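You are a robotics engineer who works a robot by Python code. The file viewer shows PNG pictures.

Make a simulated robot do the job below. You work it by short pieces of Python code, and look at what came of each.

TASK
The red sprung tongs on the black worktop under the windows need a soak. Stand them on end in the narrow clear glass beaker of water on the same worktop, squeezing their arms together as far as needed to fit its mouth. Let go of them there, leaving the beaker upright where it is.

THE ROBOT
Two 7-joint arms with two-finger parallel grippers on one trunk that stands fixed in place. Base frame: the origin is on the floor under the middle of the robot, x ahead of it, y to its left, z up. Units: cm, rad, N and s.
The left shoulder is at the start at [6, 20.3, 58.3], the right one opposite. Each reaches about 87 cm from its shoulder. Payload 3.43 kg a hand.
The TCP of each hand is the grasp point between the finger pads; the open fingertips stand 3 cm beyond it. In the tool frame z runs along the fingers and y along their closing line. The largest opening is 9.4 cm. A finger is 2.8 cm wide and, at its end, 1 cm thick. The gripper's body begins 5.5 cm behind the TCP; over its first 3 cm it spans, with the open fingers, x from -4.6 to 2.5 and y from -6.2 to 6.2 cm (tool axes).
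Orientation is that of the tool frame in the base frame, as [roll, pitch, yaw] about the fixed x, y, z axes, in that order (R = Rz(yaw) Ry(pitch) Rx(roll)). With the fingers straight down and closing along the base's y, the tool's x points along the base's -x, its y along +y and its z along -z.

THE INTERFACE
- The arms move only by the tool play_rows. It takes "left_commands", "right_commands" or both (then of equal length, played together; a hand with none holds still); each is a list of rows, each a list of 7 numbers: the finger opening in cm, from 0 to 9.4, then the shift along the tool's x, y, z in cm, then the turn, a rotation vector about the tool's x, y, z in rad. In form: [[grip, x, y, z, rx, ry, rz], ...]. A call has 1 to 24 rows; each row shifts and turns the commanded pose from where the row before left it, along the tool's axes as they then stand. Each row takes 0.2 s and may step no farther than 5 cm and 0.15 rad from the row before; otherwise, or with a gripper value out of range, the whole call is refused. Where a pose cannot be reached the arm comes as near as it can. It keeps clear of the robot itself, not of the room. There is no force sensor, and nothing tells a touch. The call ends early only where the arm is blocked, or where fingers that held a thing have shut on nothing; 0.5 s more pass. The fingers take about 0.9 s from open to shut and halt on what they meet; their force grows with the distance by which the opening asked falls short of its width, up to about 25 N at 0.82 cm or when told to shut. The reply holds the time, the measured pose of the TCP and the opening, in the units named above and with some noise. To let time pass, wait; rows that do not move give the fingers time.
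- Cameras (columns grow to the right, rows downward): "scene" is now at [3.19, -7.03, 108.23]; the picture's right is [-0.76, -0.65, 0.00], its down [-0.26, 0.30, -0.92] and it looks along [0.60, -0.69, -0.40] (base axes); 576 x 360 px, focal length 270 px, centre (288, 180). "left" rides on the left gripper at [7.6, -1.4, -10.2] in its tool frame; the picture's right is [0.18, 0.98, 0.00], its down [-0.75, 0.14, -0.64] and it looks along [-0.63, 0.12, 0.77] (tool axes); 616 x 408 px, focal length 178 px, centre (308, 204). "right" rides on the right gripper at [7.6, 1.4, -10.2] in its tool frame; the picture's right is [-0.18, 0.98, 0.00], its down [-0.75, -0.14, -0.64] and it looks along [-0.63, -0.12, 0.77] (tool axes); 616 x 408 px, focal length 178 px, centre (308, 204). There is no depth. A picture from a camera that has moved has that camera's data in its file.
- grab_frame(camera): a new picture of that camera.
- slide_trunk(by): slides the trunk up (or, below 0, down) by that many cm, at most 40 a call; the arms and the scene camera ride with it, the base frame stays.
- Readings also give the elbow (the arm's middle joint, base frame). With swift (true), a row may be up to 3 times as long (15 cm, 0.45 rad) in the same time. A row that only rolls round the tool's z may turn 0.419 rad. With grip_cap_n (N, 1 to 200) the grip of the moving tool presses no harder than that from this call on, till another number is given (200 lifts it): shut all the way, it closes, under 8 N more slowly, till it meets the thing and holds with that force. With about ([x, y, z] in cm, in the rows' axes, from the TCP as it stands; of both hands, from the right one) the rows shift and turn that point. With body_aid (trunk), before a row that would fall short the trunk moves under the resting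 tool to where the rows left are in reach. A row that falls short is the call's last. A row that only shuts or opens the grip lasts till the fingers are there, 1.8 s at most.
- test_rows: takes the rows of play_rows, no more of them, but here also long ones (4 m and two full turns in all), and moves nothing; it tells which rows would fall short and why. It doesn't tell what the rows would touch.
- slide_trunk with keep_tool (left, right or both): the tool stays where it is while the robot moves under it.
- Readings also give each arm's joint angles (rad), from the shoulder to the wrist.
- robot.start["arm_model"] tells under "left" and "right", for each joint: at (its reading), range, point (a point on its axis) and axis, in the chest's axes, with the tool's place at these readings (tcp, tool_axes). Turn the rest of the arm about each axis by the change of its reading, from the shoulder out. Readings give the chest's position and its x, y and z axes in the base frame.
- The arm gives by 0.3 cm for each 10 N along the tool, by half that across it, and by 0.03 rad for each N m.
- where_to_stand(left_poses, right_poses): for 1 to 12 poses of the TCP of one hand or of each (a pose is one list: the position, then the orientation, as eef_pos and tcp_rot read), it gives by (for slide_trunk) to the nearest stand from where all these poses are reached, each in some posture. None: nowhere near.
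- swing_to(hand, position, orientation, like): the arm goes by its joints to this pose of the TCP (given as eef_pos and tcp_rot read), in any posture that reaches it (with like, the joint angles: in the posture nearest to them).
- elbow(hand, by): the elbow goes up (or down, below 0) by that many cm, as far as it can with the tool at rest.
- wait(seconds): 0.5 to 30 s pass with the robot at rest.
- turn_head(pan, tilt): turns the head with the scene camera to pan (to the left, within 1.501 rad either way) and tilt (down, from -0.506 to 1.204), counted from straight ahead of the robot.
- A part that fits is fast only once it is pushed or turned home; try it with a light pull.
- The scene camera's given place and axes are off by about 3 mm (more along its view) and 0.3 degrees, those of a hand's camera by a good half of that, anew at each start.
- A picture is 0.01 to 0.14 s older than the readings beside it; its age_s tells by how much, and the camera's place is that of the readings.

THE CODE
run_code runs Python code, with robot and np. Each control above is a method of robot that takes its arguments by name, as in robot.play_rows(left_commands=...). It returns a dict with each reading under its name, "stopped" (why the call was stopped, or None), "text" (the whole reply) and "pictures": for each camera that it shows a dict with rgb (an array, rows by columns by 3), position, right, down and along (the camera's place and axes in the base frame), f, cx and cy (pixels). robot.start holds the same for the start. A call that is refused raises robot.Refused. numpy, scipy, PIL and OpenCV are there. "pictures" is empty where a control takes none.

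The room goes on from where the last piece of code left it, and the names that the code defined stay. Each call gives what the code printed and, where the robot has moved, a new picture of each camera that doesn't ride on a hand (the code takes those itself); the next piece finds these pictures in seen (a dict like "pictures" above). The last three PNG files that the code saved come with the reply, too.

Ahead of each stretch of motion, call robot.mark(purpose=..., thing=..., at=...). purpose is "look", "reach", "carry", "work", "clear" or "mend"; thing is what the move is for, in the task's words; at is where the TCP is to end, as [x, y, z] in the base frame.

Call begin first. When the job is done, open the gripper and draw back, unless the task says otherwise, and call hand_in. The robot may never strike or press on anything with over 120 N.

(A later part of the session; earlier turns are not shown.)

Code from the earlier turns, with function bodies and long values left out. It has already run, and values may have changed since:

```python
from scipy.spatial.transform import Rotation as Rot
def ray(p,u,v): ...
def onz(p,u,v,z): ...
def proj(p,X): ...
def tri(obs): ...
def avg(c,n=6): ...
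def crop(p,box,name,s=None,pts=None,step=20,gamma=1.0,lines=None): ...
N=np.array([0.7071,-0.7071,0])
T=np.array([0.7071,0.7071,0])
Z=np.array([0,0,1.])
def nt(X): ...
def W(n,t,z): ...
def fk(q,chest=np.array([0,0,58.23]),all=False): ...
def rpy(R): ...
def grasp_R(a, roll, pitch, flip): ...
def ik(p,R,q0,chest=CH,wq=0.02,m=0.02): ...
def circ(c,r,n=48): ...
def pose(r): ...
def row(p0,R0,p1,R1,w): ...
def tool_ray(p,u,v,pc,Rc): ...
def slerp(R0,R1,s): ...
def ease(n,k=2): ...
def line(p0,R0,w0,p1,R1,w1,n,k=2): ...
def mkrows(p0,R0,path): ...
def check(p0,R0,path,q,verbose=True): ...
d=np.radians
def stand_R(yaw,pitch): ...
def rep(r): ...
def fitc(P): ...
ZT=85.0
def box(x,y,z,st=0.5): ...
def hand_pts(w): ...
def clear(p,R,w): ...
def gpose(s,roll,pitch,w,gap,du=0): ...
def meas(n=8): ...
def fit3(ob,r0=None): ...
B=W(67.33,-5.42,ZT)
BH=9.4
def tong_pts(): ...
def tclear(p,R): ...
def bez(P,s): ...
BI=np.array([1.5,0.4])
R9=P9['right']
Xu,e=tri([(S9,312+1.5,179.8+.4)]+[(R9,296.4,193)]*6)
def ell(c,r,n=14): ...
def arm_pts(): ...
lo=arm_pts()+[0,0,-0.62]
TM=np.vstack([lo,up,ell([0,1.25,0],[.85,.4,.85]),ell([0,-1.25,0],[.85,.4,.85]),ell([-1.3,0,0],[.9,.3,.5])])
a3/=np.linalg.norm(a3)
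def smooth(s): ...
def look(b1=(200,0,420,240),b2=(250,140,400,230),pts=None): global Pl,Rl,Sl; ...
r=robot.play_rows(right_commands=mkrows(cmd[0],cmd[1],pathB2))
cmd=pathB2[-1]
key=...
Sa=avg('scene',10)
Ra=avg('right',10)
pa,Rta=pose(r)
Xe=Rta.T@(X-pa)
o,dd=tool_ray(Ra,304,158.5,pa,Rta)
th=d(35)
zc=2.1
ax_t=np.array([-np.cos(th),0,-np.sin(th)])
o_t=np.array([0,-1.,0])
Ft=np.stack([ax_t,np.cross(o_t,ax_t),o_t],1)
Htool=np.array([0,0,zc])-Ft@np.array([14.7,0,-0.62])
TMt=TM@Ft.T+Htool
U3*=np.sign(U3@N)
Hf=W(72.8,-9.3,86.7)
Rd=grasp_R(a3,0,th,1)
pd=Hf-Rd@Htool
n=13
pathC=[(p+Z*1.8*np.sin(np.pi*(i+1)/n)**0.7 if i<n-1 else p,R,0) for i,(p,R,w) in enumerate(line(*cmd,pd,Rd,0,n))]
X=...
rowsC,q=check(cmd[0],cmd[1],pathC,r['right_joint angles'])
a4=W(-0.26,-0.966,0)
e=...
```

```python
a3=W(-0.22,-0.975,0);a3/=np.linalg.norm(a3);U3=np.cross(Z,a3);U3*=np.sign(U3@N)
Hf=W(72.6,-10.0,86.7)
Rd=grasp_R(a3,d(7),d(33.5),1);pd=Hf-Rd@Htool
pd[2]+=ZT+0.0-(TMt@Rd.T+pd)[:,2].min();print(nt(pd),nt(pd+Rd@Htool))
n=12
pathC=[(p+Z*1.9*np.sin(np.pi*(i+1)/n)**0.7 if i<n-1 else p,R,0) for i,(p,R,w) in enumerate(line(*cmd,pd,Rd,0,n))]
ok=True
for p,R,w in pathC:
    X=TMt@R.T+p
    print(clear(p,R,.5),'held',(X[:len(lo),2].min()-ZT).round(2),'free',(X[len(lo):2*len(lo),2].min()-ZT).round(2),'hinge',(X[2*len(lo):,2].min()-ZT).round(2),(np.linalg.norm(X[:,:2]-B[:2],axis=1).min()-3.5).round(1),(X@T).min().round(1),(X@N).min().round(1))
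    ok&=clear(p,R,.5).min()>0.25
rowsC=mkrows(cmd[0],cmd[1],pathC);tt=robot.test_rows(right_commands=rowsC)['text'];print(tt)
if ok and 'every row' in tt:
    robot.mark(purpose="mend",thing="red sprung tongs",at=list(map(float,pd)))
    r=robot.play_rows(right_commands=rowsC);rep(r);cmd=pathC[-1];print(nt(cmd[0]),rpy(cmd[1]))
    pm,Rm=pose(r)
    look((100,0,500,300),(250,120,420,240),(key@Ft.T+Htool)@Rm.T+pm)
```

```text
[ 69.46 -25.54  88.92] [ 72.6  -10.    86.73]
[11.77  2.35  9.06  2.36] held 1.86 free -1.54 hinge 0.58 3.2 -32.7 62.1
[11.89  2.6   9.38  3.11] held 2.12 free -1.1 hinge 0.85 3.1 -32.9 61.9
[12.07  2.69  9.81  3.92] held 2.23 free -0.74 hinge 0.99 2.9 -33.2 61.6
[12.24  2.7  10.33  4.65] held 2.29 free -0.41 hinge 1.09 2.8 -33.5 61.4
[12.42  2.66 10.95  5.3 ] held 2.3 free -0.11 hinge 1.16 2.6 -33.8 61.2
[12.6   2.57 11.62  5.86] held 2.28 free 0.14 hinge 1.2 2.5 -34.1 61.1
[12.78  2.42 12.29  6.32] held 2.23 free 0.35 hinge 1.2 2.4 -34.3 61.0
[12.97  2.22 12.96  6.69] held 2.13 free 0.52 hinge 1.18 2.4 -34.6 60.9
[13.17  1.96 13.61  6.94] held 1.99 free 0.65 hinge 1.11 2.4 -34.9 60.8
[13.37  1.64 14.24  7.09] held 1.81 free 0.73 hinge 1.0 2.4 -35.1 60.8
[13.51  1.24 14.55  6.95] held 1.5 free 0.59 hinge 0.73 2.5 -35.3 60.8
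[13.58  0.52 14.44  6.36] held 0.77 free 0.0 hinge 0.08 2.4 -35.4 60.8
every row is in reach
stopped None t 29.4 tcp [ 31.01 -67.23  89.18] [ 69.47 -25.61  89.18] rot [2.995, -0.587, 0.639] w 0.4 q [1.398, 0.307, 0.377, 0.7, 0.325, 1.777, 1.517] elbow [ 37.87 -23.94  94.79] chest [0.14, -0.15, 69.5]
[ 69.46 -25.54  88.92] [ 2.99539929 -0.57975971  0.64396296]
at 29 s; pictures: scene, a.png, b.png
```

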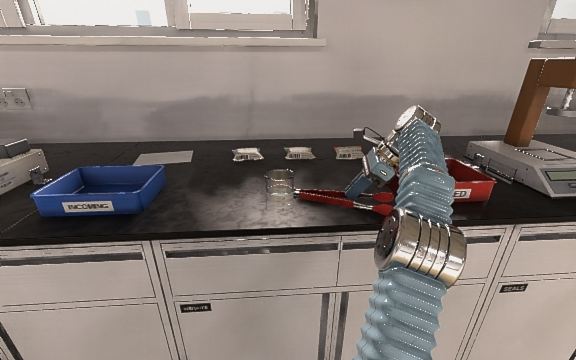

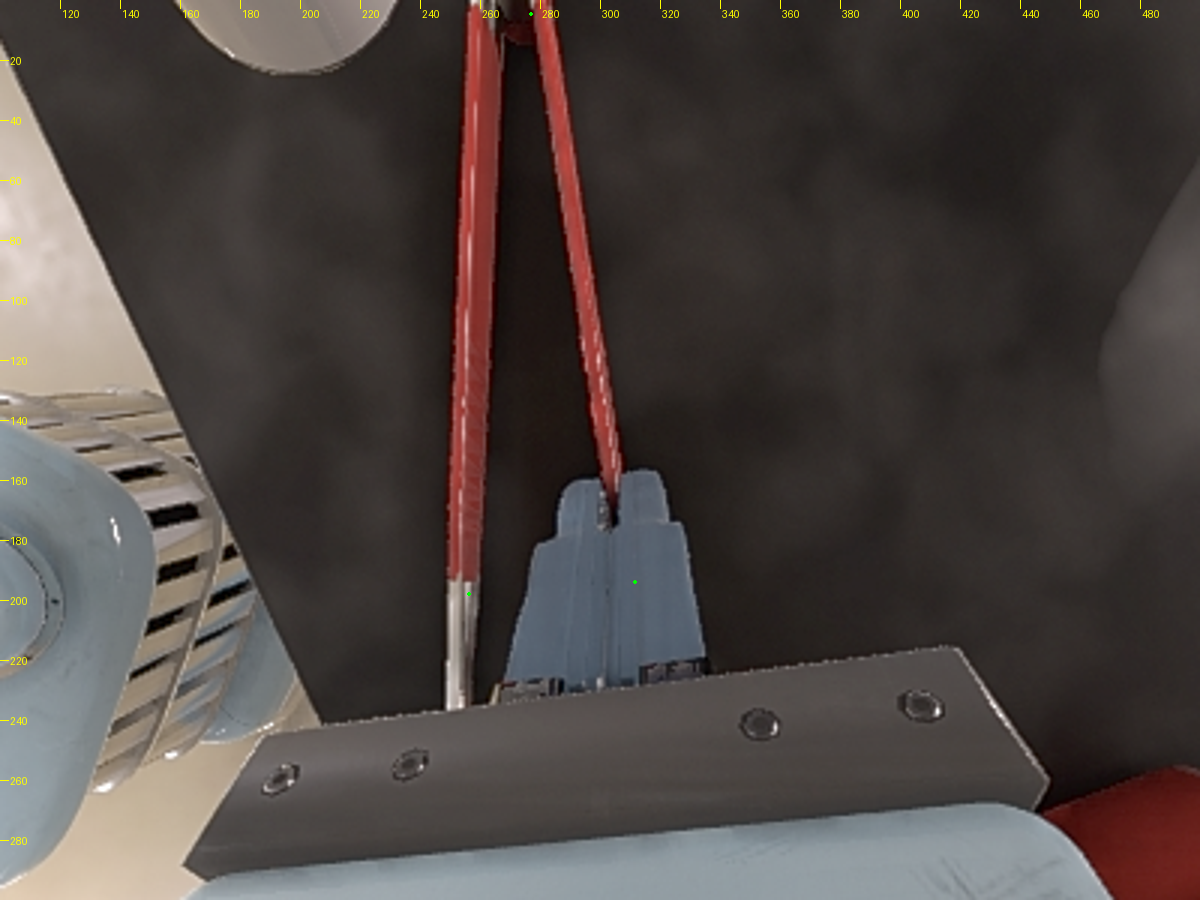

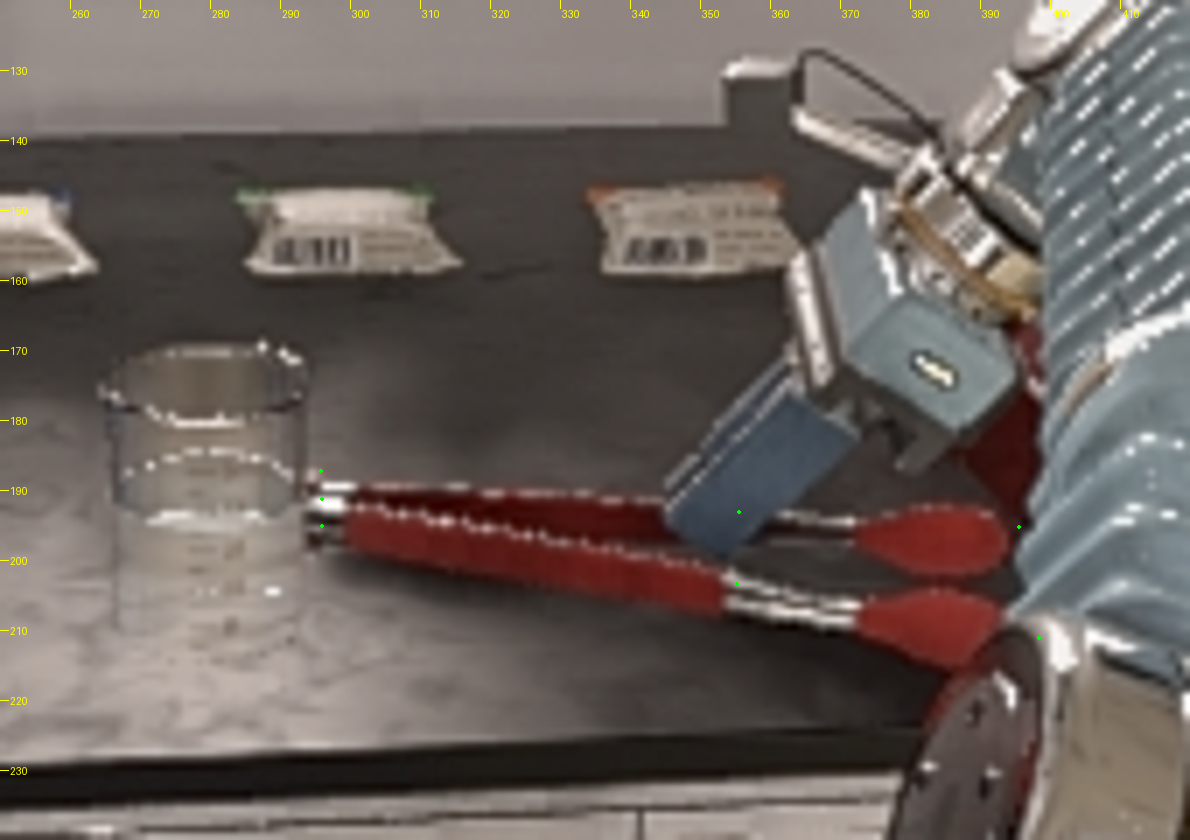

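```python
H4=W(72.4,-9.7,86.7);a4=W(-0.325,-0.946,0);a4/=np.linalg.norm(a4);U4=np.cross(Z,a4);U4*=np.sign(U4@N)
p0,R0,_=cmd
Rq=grasp_R(a4,d(3),0,1);tipq=H4+a4*12.3;tipq[2]=88.8
tip0=p0+R0[:,2]*3
pathD=[(p0-Z*0.2,R0,1.3),(p0-Z*0.2,R0,1.9)]
for f,s,w in [(0.35,0.03,1.9),(0.8,0.12,1.9),(1.05,0.3,2.4),(1.08,0.53,4.0),(1.06,0.76,5.5),(1.03,0.92,6.6),(1,1,6.6)]:
    R=slerp(R0,Rq,s);tp_=tip0+(tipq-tip0)*max(0,(s-0.12)/0.88);tp_[2]=tip0[2]+(tipq[2]-tip0[2])*f
    pathD.append((tp_-R[:,2]*3,R,w))
rowsD,q=check(p0,R0,pathD,r['right_joint angles'])
print([clear(p,R,w)[1] for p,R,w in pathD])
if 'every row' in robot.test_rows(right_commands=rowsD)['text']:
    robot.mark(purpose="mend",thing="red sprung tongs",at=list(map(float,pathD[-1][0])))
    r=robot.play_rows(right_commands=rowsD);rep(r);cmd=pathD[-1];print(nt(cmd[0]),rpy(cmd[1]))
    look((100,0,500,300),(250,120,420,240))
```

```text
max step 1.15 0.14
[ 69.46 -25.54  88.72] [1.4  0.31 0.38 0.72 0.32 1.76 1.51] 0.0 elbow [ 38. -24.  95.]
[ 69.46 -25.54  88.72] [1.4  0.31 0.38 0.72 0.32 1.76 1.51] 0.0 elbow [ 38. -24.  95.]
[ 69.47 -25.5   89.78] [1.36 0.33 0.37 0.64 0.28 1.81 1.54] 0.0 elbow [ 38. -24.  94.]
[ 69.5  -25.37  90.92] [1.28 0.37 0.35 0.51 0.21 1.88 1.6 ] 0.0 elbow [ 40. -23.  93.]
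[ 69.22 -24.54  91.66] [1.18 0.37 0.31 0.45 0.08 1.93 1.65] 0.0 elbow [ 40. -22.  93.]
[ 68.88 -23.48  91.87] [ 1.06  0.36  0.26  0.46 -0.07  1.94  1.7 ] 0.0 elbow [ 40. -20.  94.]
[ 68.57 -22.4   91.91] [ 0.94  0.35  0.21  0.49 -0.23  1.96  1.75] 0.0 elbow [ 40. -19.  95.]
[ 68.36 -21.66  91.86] [ 0.86  0.35  0.19  0.5  -0.33  1.98  1.79] 0.0 elbow [ 41. -18.  95.]
[ 68.25 -21.28  91.8 ] [ 0.82  0.35  0.17  0.51 -0.39  1.98  1.8 ] 0.0 elbow [ 41. -17.  95.]
every row is in reach
[np.float64(0.27), np.float64(0.23), np.float64(1.29), np.float64(2.43), np.float64(3.15), np.float64(3.38), np.float64(3.51), np.float64(3.57), np.float64(3.57)]
stopped None t 32.4 tcp [ 33.04 -63.53  92.  ] [ 68.28 -21.56  92.  ] rot [3.092, -0.002, 0.458] w 6.59 q [0.819, 0.353, 0.155, 0.485, -0.377, 2.0, 1.789] elbow [ 41.   -16.8   94.96] chest [0.18, -0.16, 69.49]
[ 68.25 -21.28  91.8 ] [ 3.08923278e+00 -2.22044605e-16  4.54479355e-01]
at 32 s; pictures: scene, a.png, b.png
```

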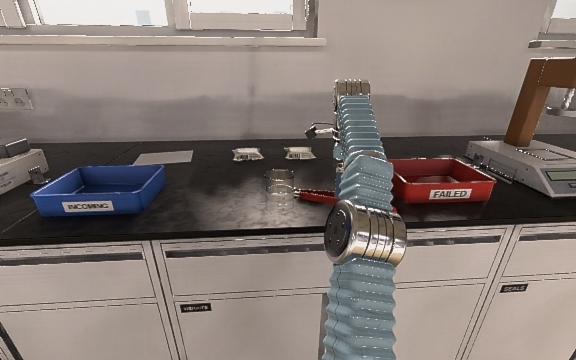

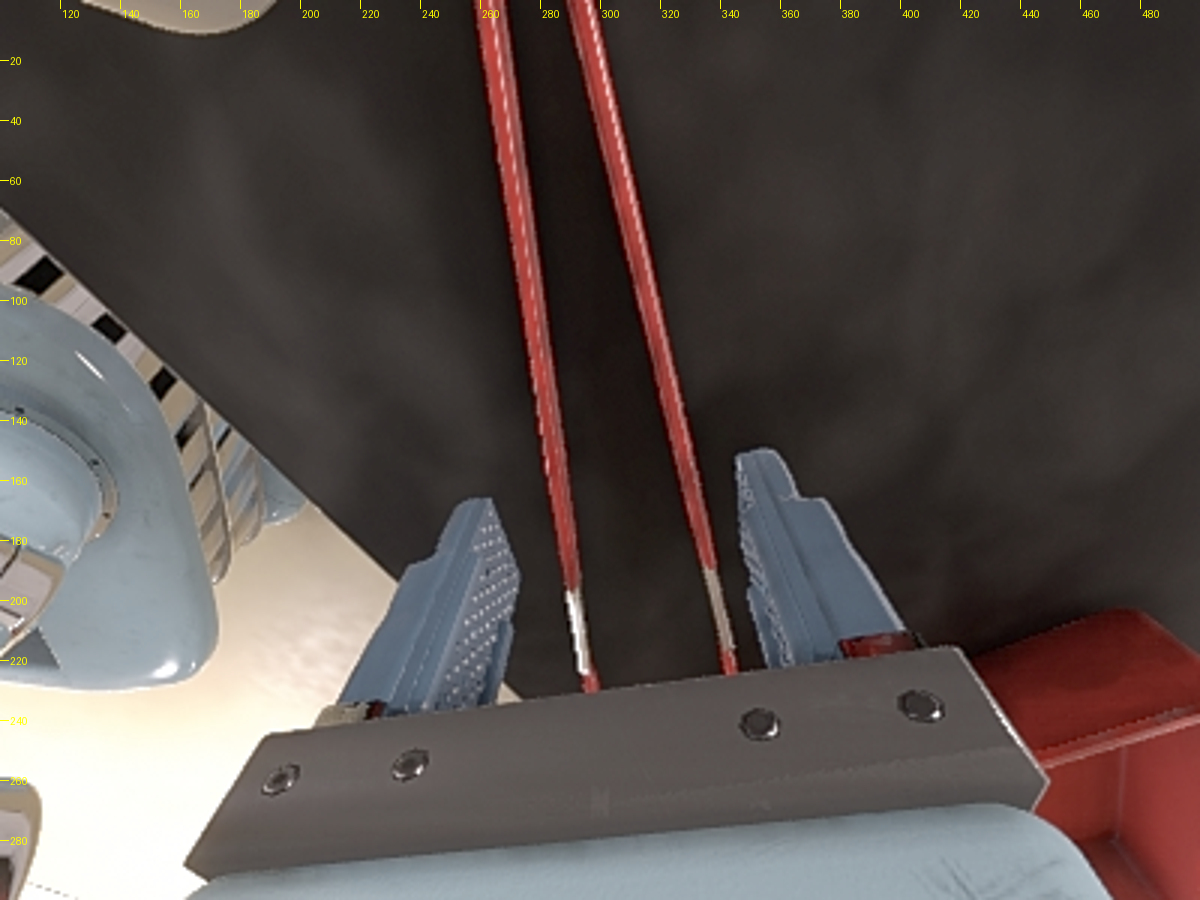

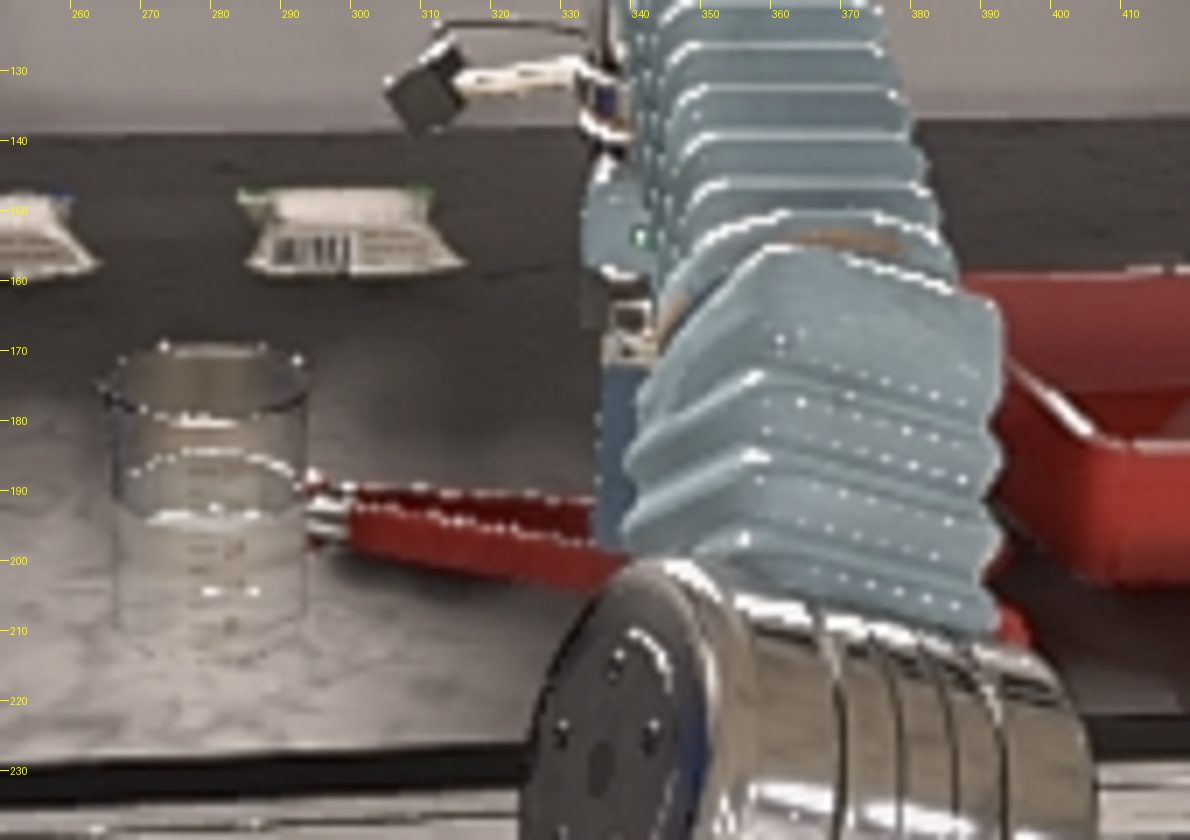

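```python
pm,Rm=pose(r)
E=[onz(Rl,u+0.8,v+0.8,z) for u,v,z in [(290.5,196.5,87.5),(336.8,189.7,87.5),(263.5,2,86.9),(293.8,2,86.9)]]
for X in E: print(nt(X),(Rm.T@(X-pm)).round(2))
a4=(E[0]+E[1]-E[2]-E[3]);a4[2]=0;a4/=np.linalg.norm(a4);U4=np.cross(Z,a4);U4*=np.sign(U4@N)
H4=(E[0]+E[1])/2-a4*15.85;H4[2]=86.7;print(nt(H4),nt(100*a4))
off=pm-cmd[0];print('offset',off,Rl['position']-(cmd[0]+cmd[1]@[7.6,1.4,-10.2]))
Rg=grasp_R(a4,0,0,1);pg=H4+a4*12.4;pg[2]=ZT+0.2+3
pathE=line(*cmd,pg-off,Rg,6.2,5)
rowsE,q=check(cmd[0],cmd[1],pathE,r['right_joint angles'])
```

```text
[ 65.37 -23.66  87.5 ] [-2.94 -2.3   4.39]
[ 69.82 -25.37  87.5 ] [-3.12  2.45  4.62]
[ 71.32 -11.54  86.9 ] [10.45 -0.6   5.1 ]
[ 72.83 -12.37  86.9 ] [10.15  1.1   5.18]
[72.92 -9.59 86.7 ] [-33.59 -94.19   0.  ]
offset [-0.17482096 -0.21852663  0.2041114 ] [-0.01274584 -0.17836157  0.0648198 ]
max step 1.28 0.018
[ 68.31 -21.25  91.37] [ 0.82  0.34  0.16  0.54 -0.37  1.97  1.81] 0.0 elbow [ 40. -17.  95.]
[ 68.41 -21.18  90.53] [ 0.83  0.33  0.16  0.59 -0.36  1.94  1.82] 0.0 elbow [ 40. -17.  95.]
[ 68.57 -21.09  89.26] [ 0.85  0.32  0.16  0.65 -0.34  1.91  1.83] 0.0 elbow [ 40. -18.  96.]
[ 68.67 -21.02  88.42] [ 0.86  0.31  0.16  0.69 -0.33  1.89  1.84] 0.0 elbow [ 40. -18.  96.]
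[ 68.72 -20.99  88.  ] [ 0.86  0.31  0.16  0.7  -0.33  1.88  1.85] 0.0 elbow [ 40. -18.  96.]
every row is in reach
at 32 s; pictures: scene
```

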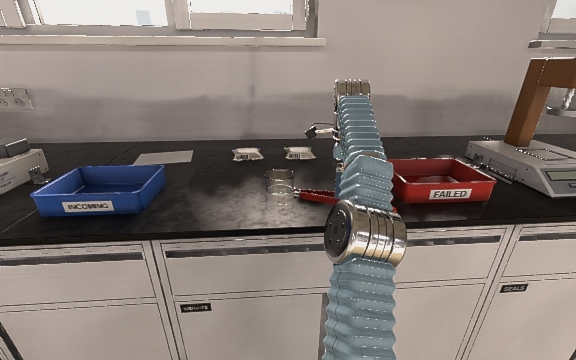

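```python
pathE=line(*cmd,pg-off+Z*0.05,Rg,6.2,5);pathE.append((pathE[-1][0],Rg,0))
robot.mark(purpose="reach",thing="red sprung tongs",at=list(map(float,pg)))
r=robot.play_rows(right_commands=mkrows(cmd[0],cmd[1],pathE[:-1]));rep(r);cmd=pathE[-2]
print(clear(*pose(r),6.2))
if r['stopped'] is None and r['right_eef_pos'][2]<88.45:
    robot.mark(purpose="work",thing="red sprung tongs",at=list(map(float,pg)))
    r=robot.play_rows(right_commands=[[0,0,0,0,0,0,0]],grip_cap_n=16);rep(r);cmd=pathE[-1]
look((200,0,420,240),(250,140,420,240))
```

```text
stopped None t 33.8 tcp [ 33.58 -63.58  88.01] [ 68.7  -21.21  88.01] rot [3.14, 0.0, 0.441] w 6.27 q [0.86, 0.302, 0.148, 0.71, -0.319, 1.876, 1.84] elbow [ 39.43 -17.9   95.95] chest [0.17, -0.15, 69.49]
[9.17 0.   4.25 8.4 ]
stopped None t 37.4 tcp [ 33.59 -63.61  88.08] [ 68.73 -21.23  88.08] rot [3.138, -0.002, 0.442] w 1.13 q [0.86, 0.304, 0.148, 0.705, -0.319, 1.876, 1.836] elbow [ 39.54 -17.96  96.04] chest [0.18, -0.17, 69.48]
at 37 s; pictures: scene, a.png, b.png
```

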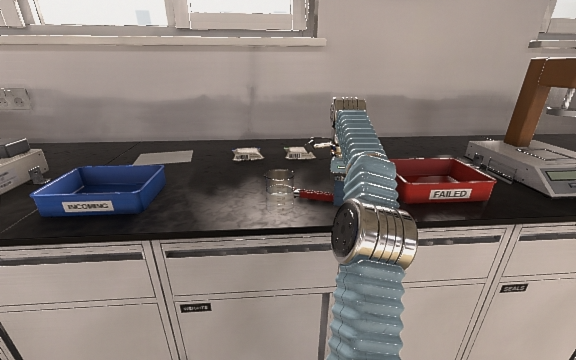

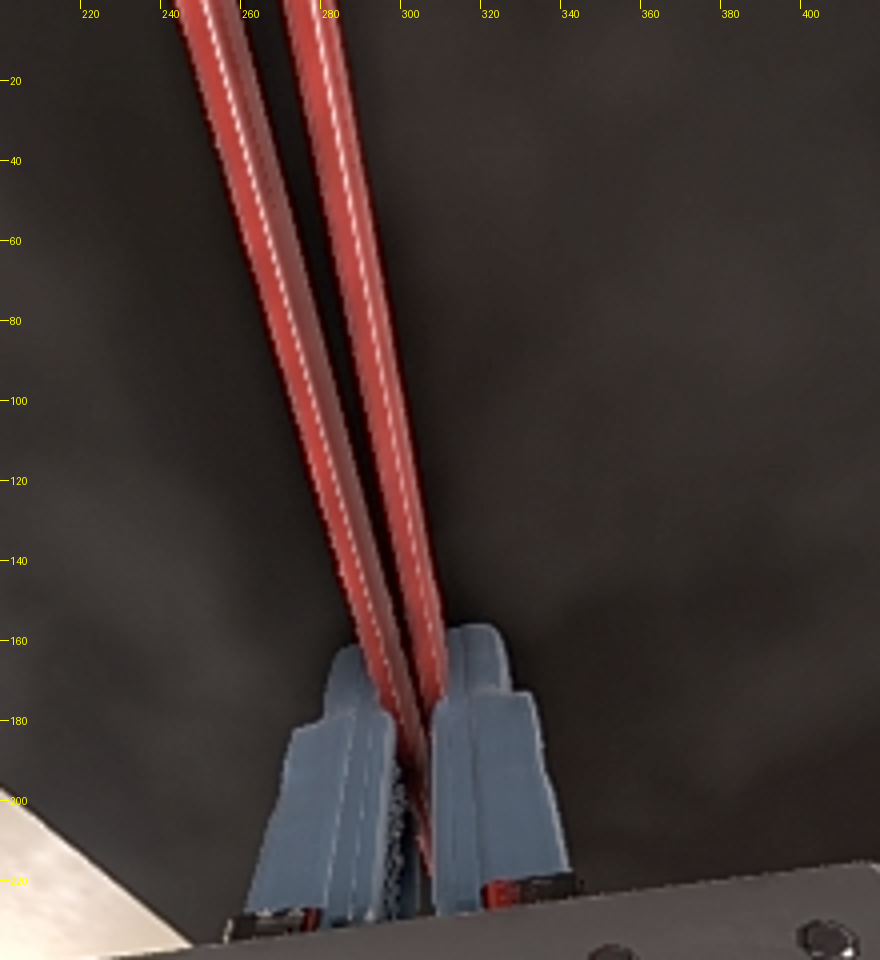

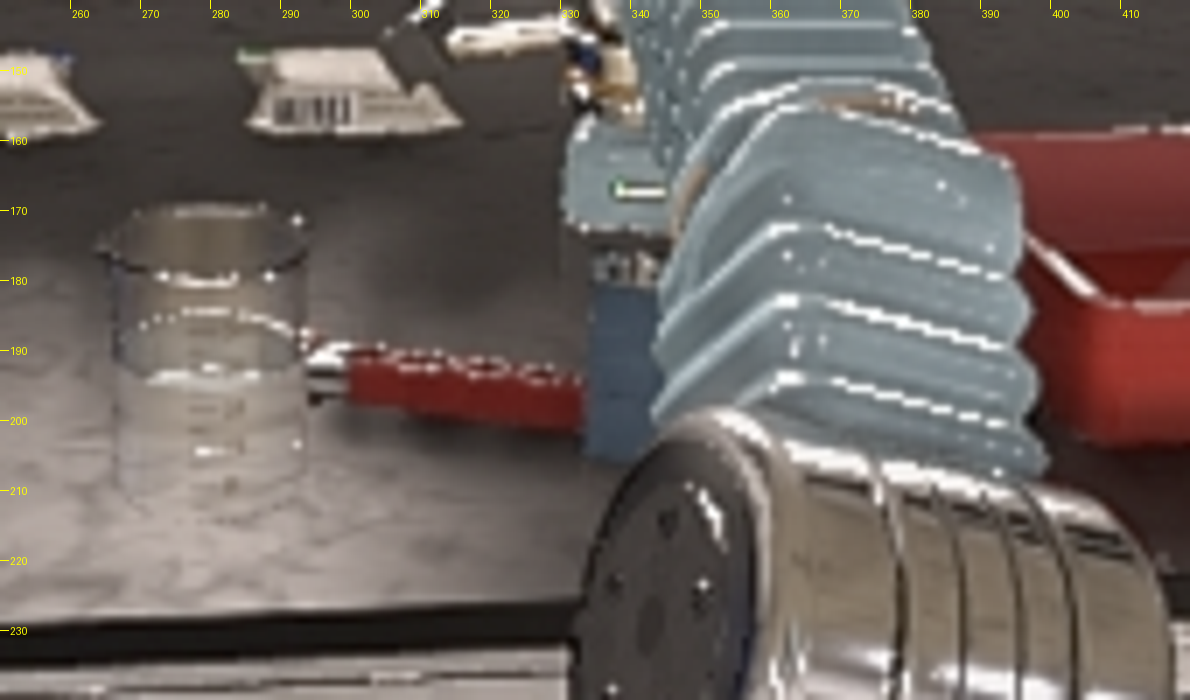

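```python
Rgrip=Rl
pm,Rm=pose(r);p0,R0,_=cmd
Ht=Rm.T@(H4-pm);Tt=Rm.T@(H4+a4*25.9-pm);Ht[1]=Tt[1]=0
Gt=Ht+(Tt-Ht)*Ht[0]/(Ht[0]-Tt[0]);at=(Tt-Ht)/np.linalg.norm(Tt-Ht);print(Ht,Tt,Gt)
Rf=stand_R(d(40),0)
G0=p0+R0@Gt;pf=B+Z*(BH+2.5)-Rf@Tt;G1=pf+Rf@Gt
R1=grasp_R(a4,d(4),d(1),1);Ga=G0+Z*2.6
path1=line(p0,R0,0,Ga-R1@Gt,R1,0,3,k=1)
CP=[Ga,Ga+Z*11-N*1.2+T*1.0,G1+W(0.5,-8,0.5),G1]
path2=[]
for s in ease(18):
    R=slerp(R1,Rf,s);path2.append((bez(CP,s)-R@Gt,R,0))
rows,q=check(p0,R0,path1+path2,r['right_joint angles'])
for p,R,w in path1+path2: print(clear(p,R,1.1),tclear(p,R))
pe=pf-Z*(BH+2.5-0.5);print(clear(pe,Rf,1.1),clear(pe,Rf,6.5),ik(pe,Rf,q))
```

```text
[12.3689416   0.          1.40483014] [-13.53099832   0.           1.35310495] [0.         0.         1.38012793]
max step 2.04 0.1
[ 68.7  -20.99  88.69] [ 0.85  0.31  0.15  0.69 -0.33  1.88  1.84] 0.0 elbow [ 40. -18.  96.]
[ 68.65 -20.98  89.99] [ 0.84  0.3   0.15  0.67 -0.33  1.88  1.84] 0.0 elbow [ 39. -18.  96.]
[ 68.63 -20.98  90.64] [ 0.84  0.29  0.15  0.65 -0.34  1.88  1.84] 0.0 elbow [ 39. -18.  96.]
[ 68.53 -20.95  91.33] [ 0.85  0.29  0.16  0.63 -0.31  1.89  1.84] 0.0 elbow [ 39. -18.  96.]
[ 68.34 -20.84  92.69] [ 0.87  0.29  0.17  0.58 -0.26  1.9   1.86] 0.0 elbow [ 39. -18.  96.]
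[ 68.09 -20.57  94.7 ] [ 0.9   0.29  0.19  0.5  -0.18  1.92  1.89] 0.0 elbow [ 39. -18.  96.]
[ 67.87 -20.17  96.65] [ 0.93  0.29  0.21  0.43 -0.1   1.94  1.93] 0.0 elbow [ 39. -19.  96.]
[ 67.67 -19.66  98.54] [ 0.95  0.29  0.24  0.38 -0.02  1.94  1.97] 0.0 elbow [ 39. -19.  96.]
[ 67.5  -19.04 100.35] [0.99 0.27 0.27 0.37 0.06 1.91 2.02] 0.0 elbow [ 38. -19.  96.]
[ 67.35 -18.31 102.05] [1.04 0.22 0.29 0.43 0.16 1.84 2.06] 0.0 elbow [ 37. -19.  97.]
[ 67.21 -17.47 103.65] [1.1  0.16 0.3  0.52 0.28 1.75 2.09] 0.0 elbow [ 35. -20.  98.]
[ 67.09 -16.54 105.11] [1.14 0.1  0.29 0.62 0.4  1.65 2.1 ] 0.0 elbow [ 33. -20.  99.]
[ 66.97 -15.52 106.43] [1.17 0.03 0.27 0.73 0.51 1.56 2.09] 0.0 elbow [ 31. -19. 100.]
[ 66.87 -14.42 107.6 ] [ 1.18 -0.03  0.25  0.84  0.62  1.46  2.08] 0.0 elbow [ 29. -19. 101.]
[ 66.78 -13.23 108.59] [ 1.18 -0.09  0.23  0.95  0.72  1.35  2.06] 0.0 elbow [ 28. -18. 102.]
[ 66.69 -11.97 109.39] [ 1.17 -0.15  0.21  1.07  0.82  1.25  2.03] 0.0 elbow [ 26. -17. 103.]
[ 66.59 -10.63 109.99] [ 1.15 -0.2   0.2   1.18  0.92  1.14  1.98] 0.0 elbow [ 24. -17. 103.]
[ 66.5   -9.24 110.37] [ 1.12 -0.25  0.2   1.3   1.02  1.02  1.92] 0.0 elbow [ 22. -16. 103.]
[ 66.4   -7.79 110.53] [ 1.08 -0.3   0.2   1.41  1.15  0.91  1.84] 0.0 elbow [ 21. -16. 103.]
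[ 66.33  -6.8  110.49] [ 1.05 -0.32  0.2   1.49  1.24  0.83  1.76] 0.0 elbow [ 20. -16. 104.]
[ 66.29  -6.29 110.43] [ 1.03 -0.33  0.2   1.52  1.3   0.79  1.72] 0.0 elbow [ 20. -16. 104.]
every row is in reach
[9.52 0.66 4.51 9.  ] (np.float64(2.08), np.float64(0.57))
[ 9.51  1.9   5.45 10.09] (np.float64(2.04), np.float64(1.74))
[ 9.51  2.52  5.98 10.63] (np.float64(2.01), np.float64(2.32))
[ 9.59  3.15  6.93 11.19] (np.float64(2.02), np.float64(2.6))
[ 9.5   4.42  8.83 12.29] (np.float64(2.02), np.float64(3.17))
[ 9.1   6.32 10.23 13.87] (np.float64(2.28), np.float64(4.02))
[ 8.55  8.2  11.48 15.37] (np.float64(3.62), np.float64(4.87))
[ 8.03 10.05 12.77 16.77] (np.float64(6.14), np.float64(5.71))
[ 7.99 11.86 14.04 18.08] (np.float64(7.91), np.float64(6.55))
[ 8.42 13.6  15.24 19.27] (np.float64(9.23), np.float64(7.36))
[ 9.12 15.26 16.07 20.34] (np.float64(10.03), np.float64(8.16))
[ 9.48 16.83 16.36 21.27] (np.float64(10.27), np.float64(8.92))
[10.01 18.29 16.4  22.06] (np.float64(9.93), np.float64(9.65))
[10.72 19.62 16.35 22.39] (np.float64(8.48), np.float64(10.29))
[11.55 20.81 16.22 22.55] (np.float64(7.03), np.float64(10.83))
[12.45 21.84 15.99 22.55] (np.float64(5.14), np.float64(11.3))
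[13.3  22.7  15.68 22.38] (np.float64(3.4), np.float64(11.7))
[13.96 23.36 15.04 22.03] (np.float64(2.63), np.float64(12.01))
[14.41 23.81 13.92 21.48] (np.float64(2.81), np.float64(12.21))
[14.53 23.89 13.06 21.01] (np.float64(2.88), np.float64(12.28))
[14.41 23.73 12.6  20.73] (np.float64(2.9), np.float64(12.3))
[ 3.13 12.33  3.71  9.33] [ 3.13 12.33  3.71  9.33] (array([ 1.01835287, -0.34117314,  0.13216609,  1.89216282,  1.63799844,
        0.81035921,  1.21881853]), np.float64(4.2170690361658286e-05))
at 37 s; pictures: scene
```

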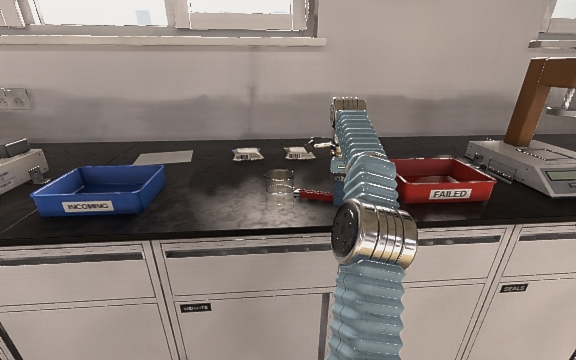

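```python
robot.mark(purpose="carry",thing="red sprung tongs",at=list(map(float,pe)))
r=robot.play_rows(right_commands=mkrows(p0,R0,path1));rep(r);cmd=path1[-1]
look((200,0,420,240),(250,140,420,240))
def redrow(p,v):
    a_=p['rgb'][v].astype(int);m=(a_[:,0]-a_[:,2]>35);m[:200]=0;m[380:]=0
    return np.flatnonzero(np.diff(m.astype(int)))
for v in [2,50,100,150]: print(v,redrow(Rgrip,v),redrow(Rl,v))
```

```text
stopped None t 38.3 tcp [ 33.71 -63.68  90.76] [ 68.86 -21.19  90.76] rot [3.074, -0.021, 0.446] w 1.13 q [0.838, 0.295, 0.147, 0.632, -0.332, 1.89, 1.829] elbow [ 39.23 -17.82  96.02] chest [0.18, -0.16, 69.48]
2 [243 259 270 284] [243 259 270 284]
50 [257 271 279 292] [257 271 279 292]
100 [272 283 290 300] [271 283 290 301]
150 [286 296 300 309] [286 296 300 310]
at 38 s; pictures: scene, a.png, b.png
```

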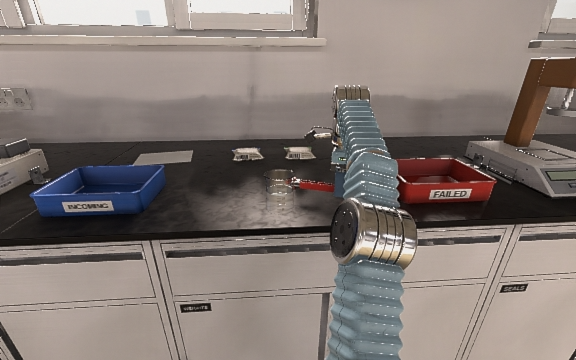

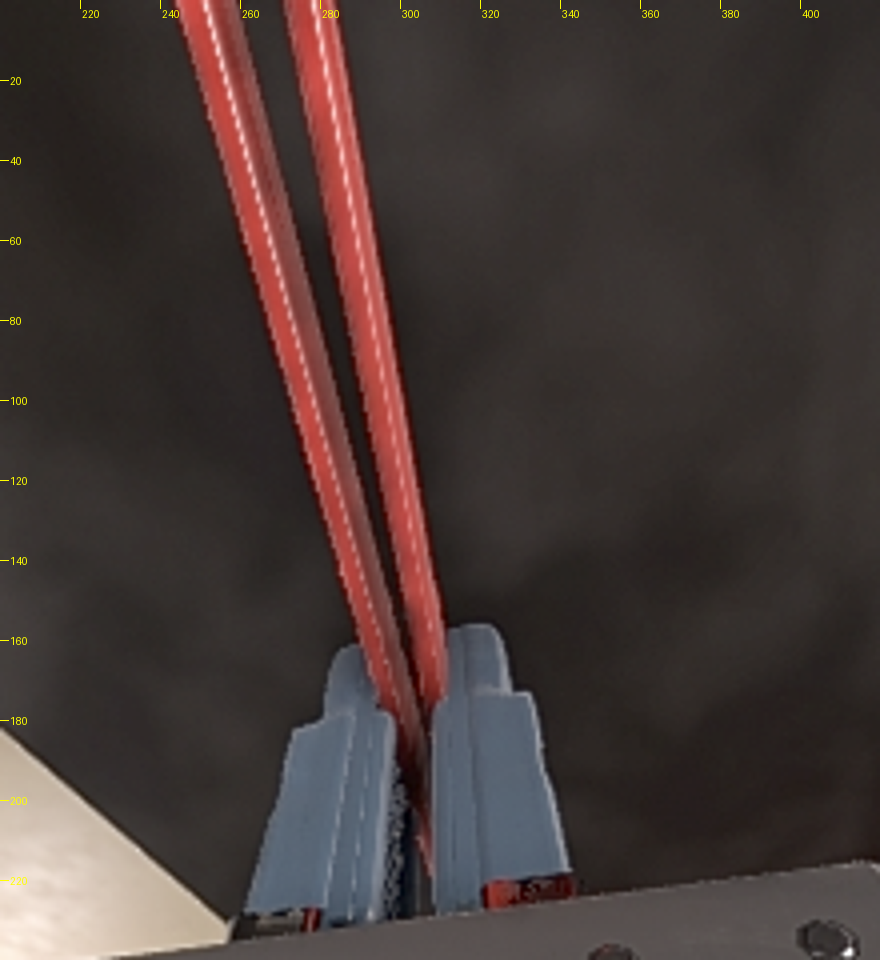

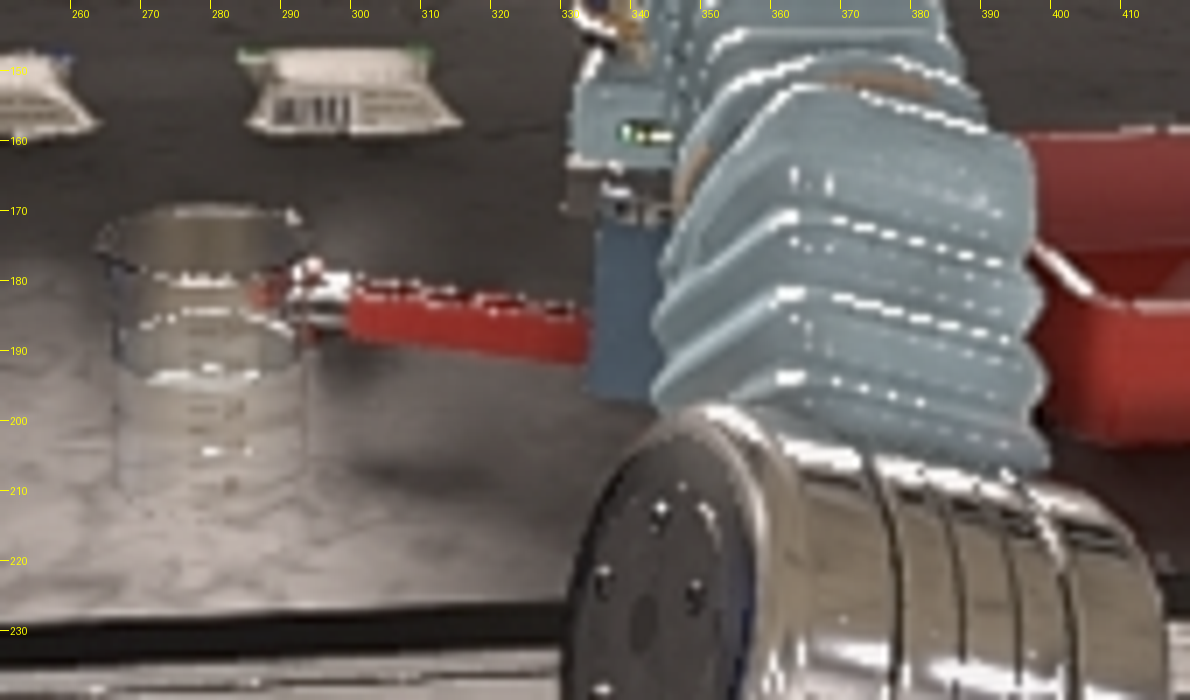

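```python
path2b=[(p-N*0.9*np.sin(np.pi*s)**2,R,w) for (p,R,w),s in zip(path2,ease(18))]
rows=mkrows(cmd[0],cmd[1],path2b);tt=robot.test_rows(right_commands=rows)['text'];print(tt,min(tclear(p,R)[0] for p,R,w in path2b))
if 'every row' in tt:
    r=robot.play_rows(right_commands=rows);rep(r);cmd=path2b[-1];print(nt(cmd[0]))
    pm,Rm=pose(r);print(Rot.from_matrix(cmd[1].T@Rm).as_rotvec())
    ax=np.array([Ht+at*s for s in np.linspace(0,25.9,10)])@Rm.T+pm
    look((0,0,616,408),(220,30,360,225),np.vstack([ax,circ(B+Z*BH,3.55,20)]))
    for v in [2,50,100,150]: print(v,redrow(Rgrip,v),redrow(Rl,v))
    crop(Sl,(250,120,310,190),'c.png',step=5,gamma=0.8,pts=proj(Sl,np.vstack([ax,B+Z*BH]))-BI)
```

```text
every row is in reach 1.98
stopped None t 42.4 tcp [ 42.44 -51.39 110.36] [ 66.35  -6.33 110.36] rot [-0.757, -1.57, -2.468] w 1.13 q [1.136, -0.342, 0.246, 1.524, 1.346, 0.846, 1.707] elbow [ 19.95 -15.17 103.72] chest [0.16, -0.12, 69.52]
[ 66.29  -6.29 110.43]
[0.00385912 0.00057779 0.00054799]
2 [243 259 270 284] [246 254 255 260 272 280 282 284]
50 [257 271 279 292] [258 272 280 293]
100 [272 283 290 300] [272 284 290 301]
150 [286 296 300 309] [286 296 300 310]
at 42 s; pictures: scene, a.png, b.png, c.png
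```

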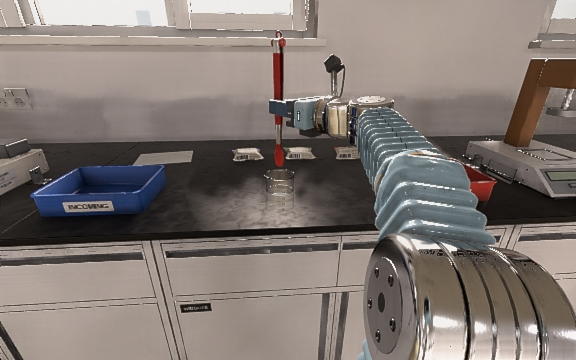

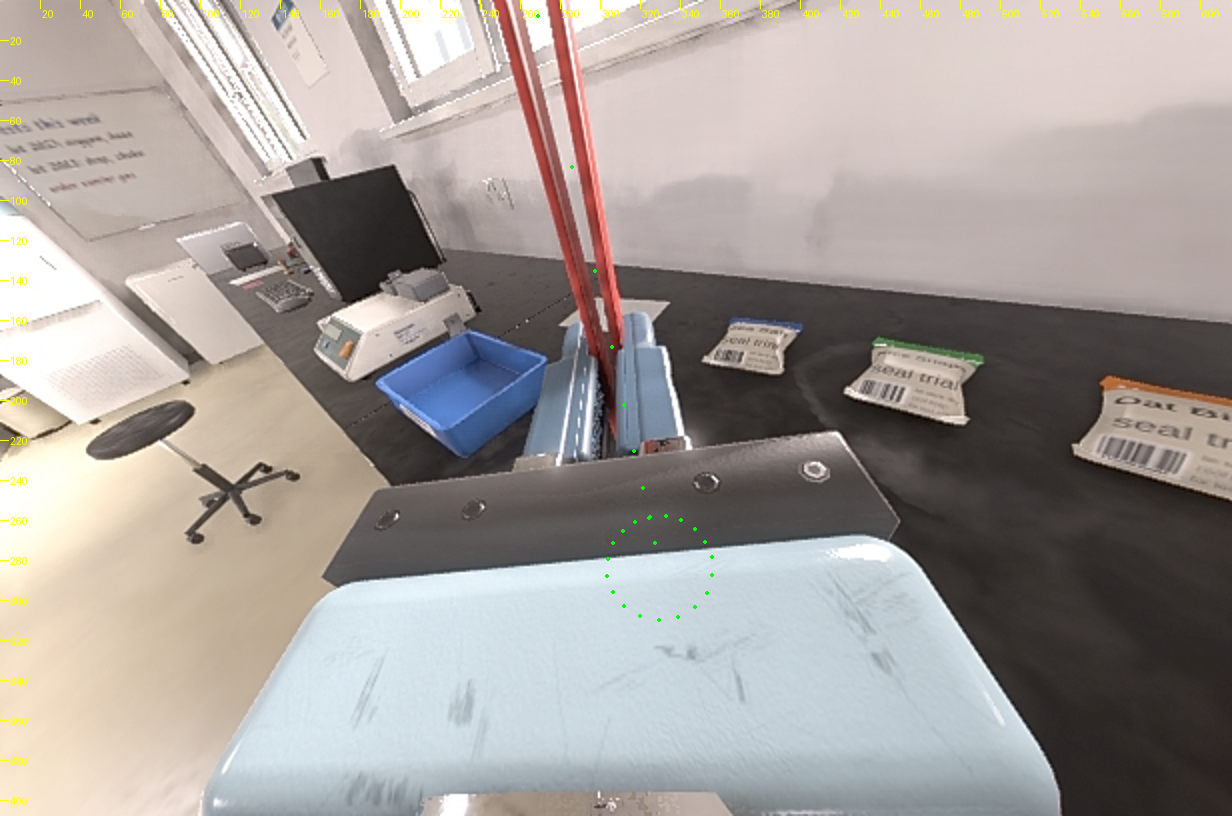

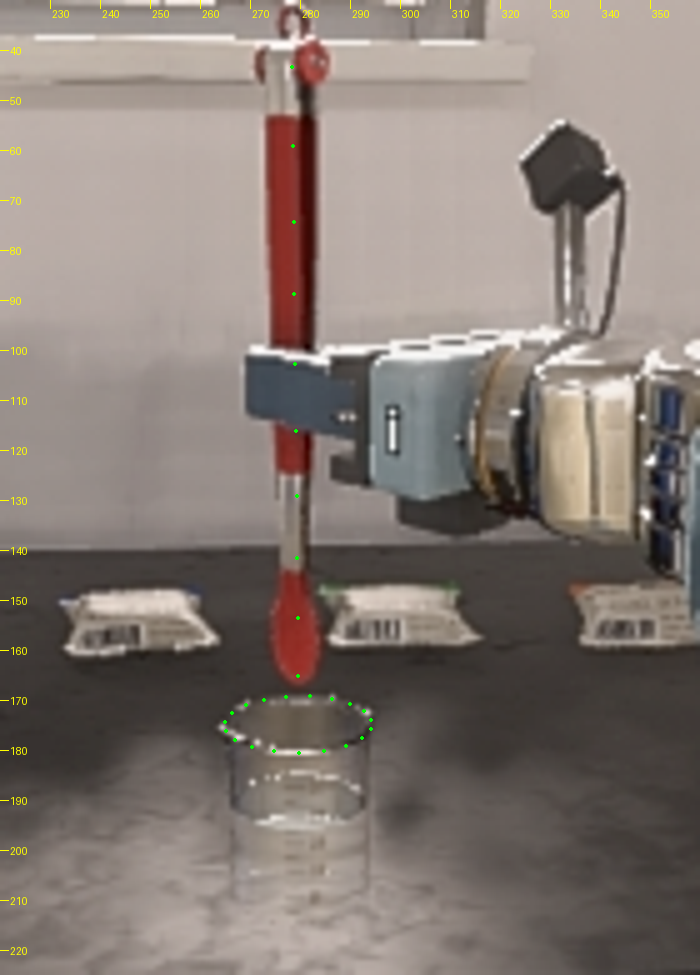

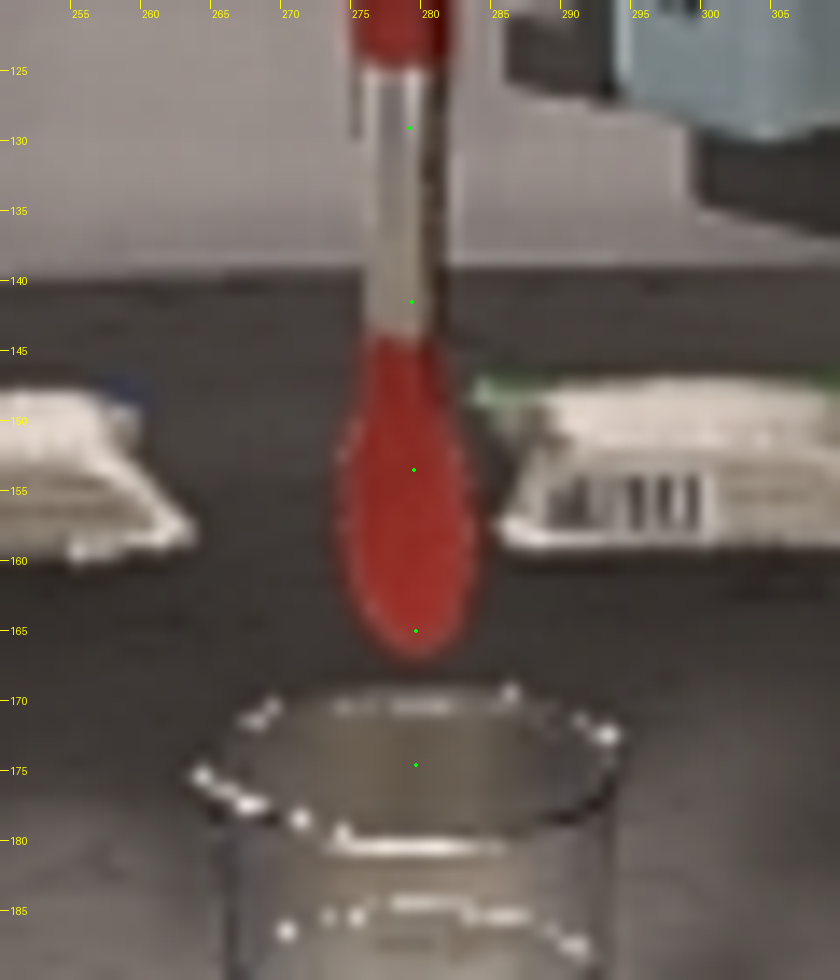

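```python
p0,R0,_=cmd
pe=p0-Z*10.85
path3=line(p0,R0,0,pe,R0,0,9,k=3)
robot.mark(purpose="carry",thing="red sprung tongs",at=list(map(float,pe)))
r=robot.play_rows(right_commands=mkrows(p0,R0,path3));rep(r);cmd=path3[-1];print(nt(cmd[0]))
pm,Rm=pose(r)
ax=np.array([Ht+at*s for s in np.linspace(0,26.35,10)])@Rm.T+pm;print(nt(ax[-1]))
look((200,0,420,240),(230,80,370,225),np.vstack([ax,circ(B+Z*BH,3.55,20)]))
for v in [2,50,100,150]: print(v,redrow(Rgrip,v),redrow(Rl,v))
crop(Sl,(250,155,310,225),'c.png',step=5,gamma=0.8,pts=proj(Sl,np.vstack([ax[-1],circ(B,3.4,20)]))-BI)
```

```text
stopped None t 44.6 tcp [ 42.25 -51.36  99.59] [66.19 -6.44 99.59] rot [2.634, -1.569, 0.424] w 1.13 q [1.072, -0.353, 0.162, 1.874, 1.627, 0.838, 1.253] elbow [ 18.99 -15.46 103.77] chest [0.16, -0.12, 69.49]
[66.29 -6.29 99.58]
[67.22 -5.59 85.61]
2 [243 259 270 284] [245 260 270 280 281 285]
50 [257 271 279 292] [258 272 280 293]
100 [272 283 290 300] [272 284 290 301]
150 [286 296 300 309] [286 296 300 310]
at 45 s; pictures: scene, a.png, b.png, c.png
```

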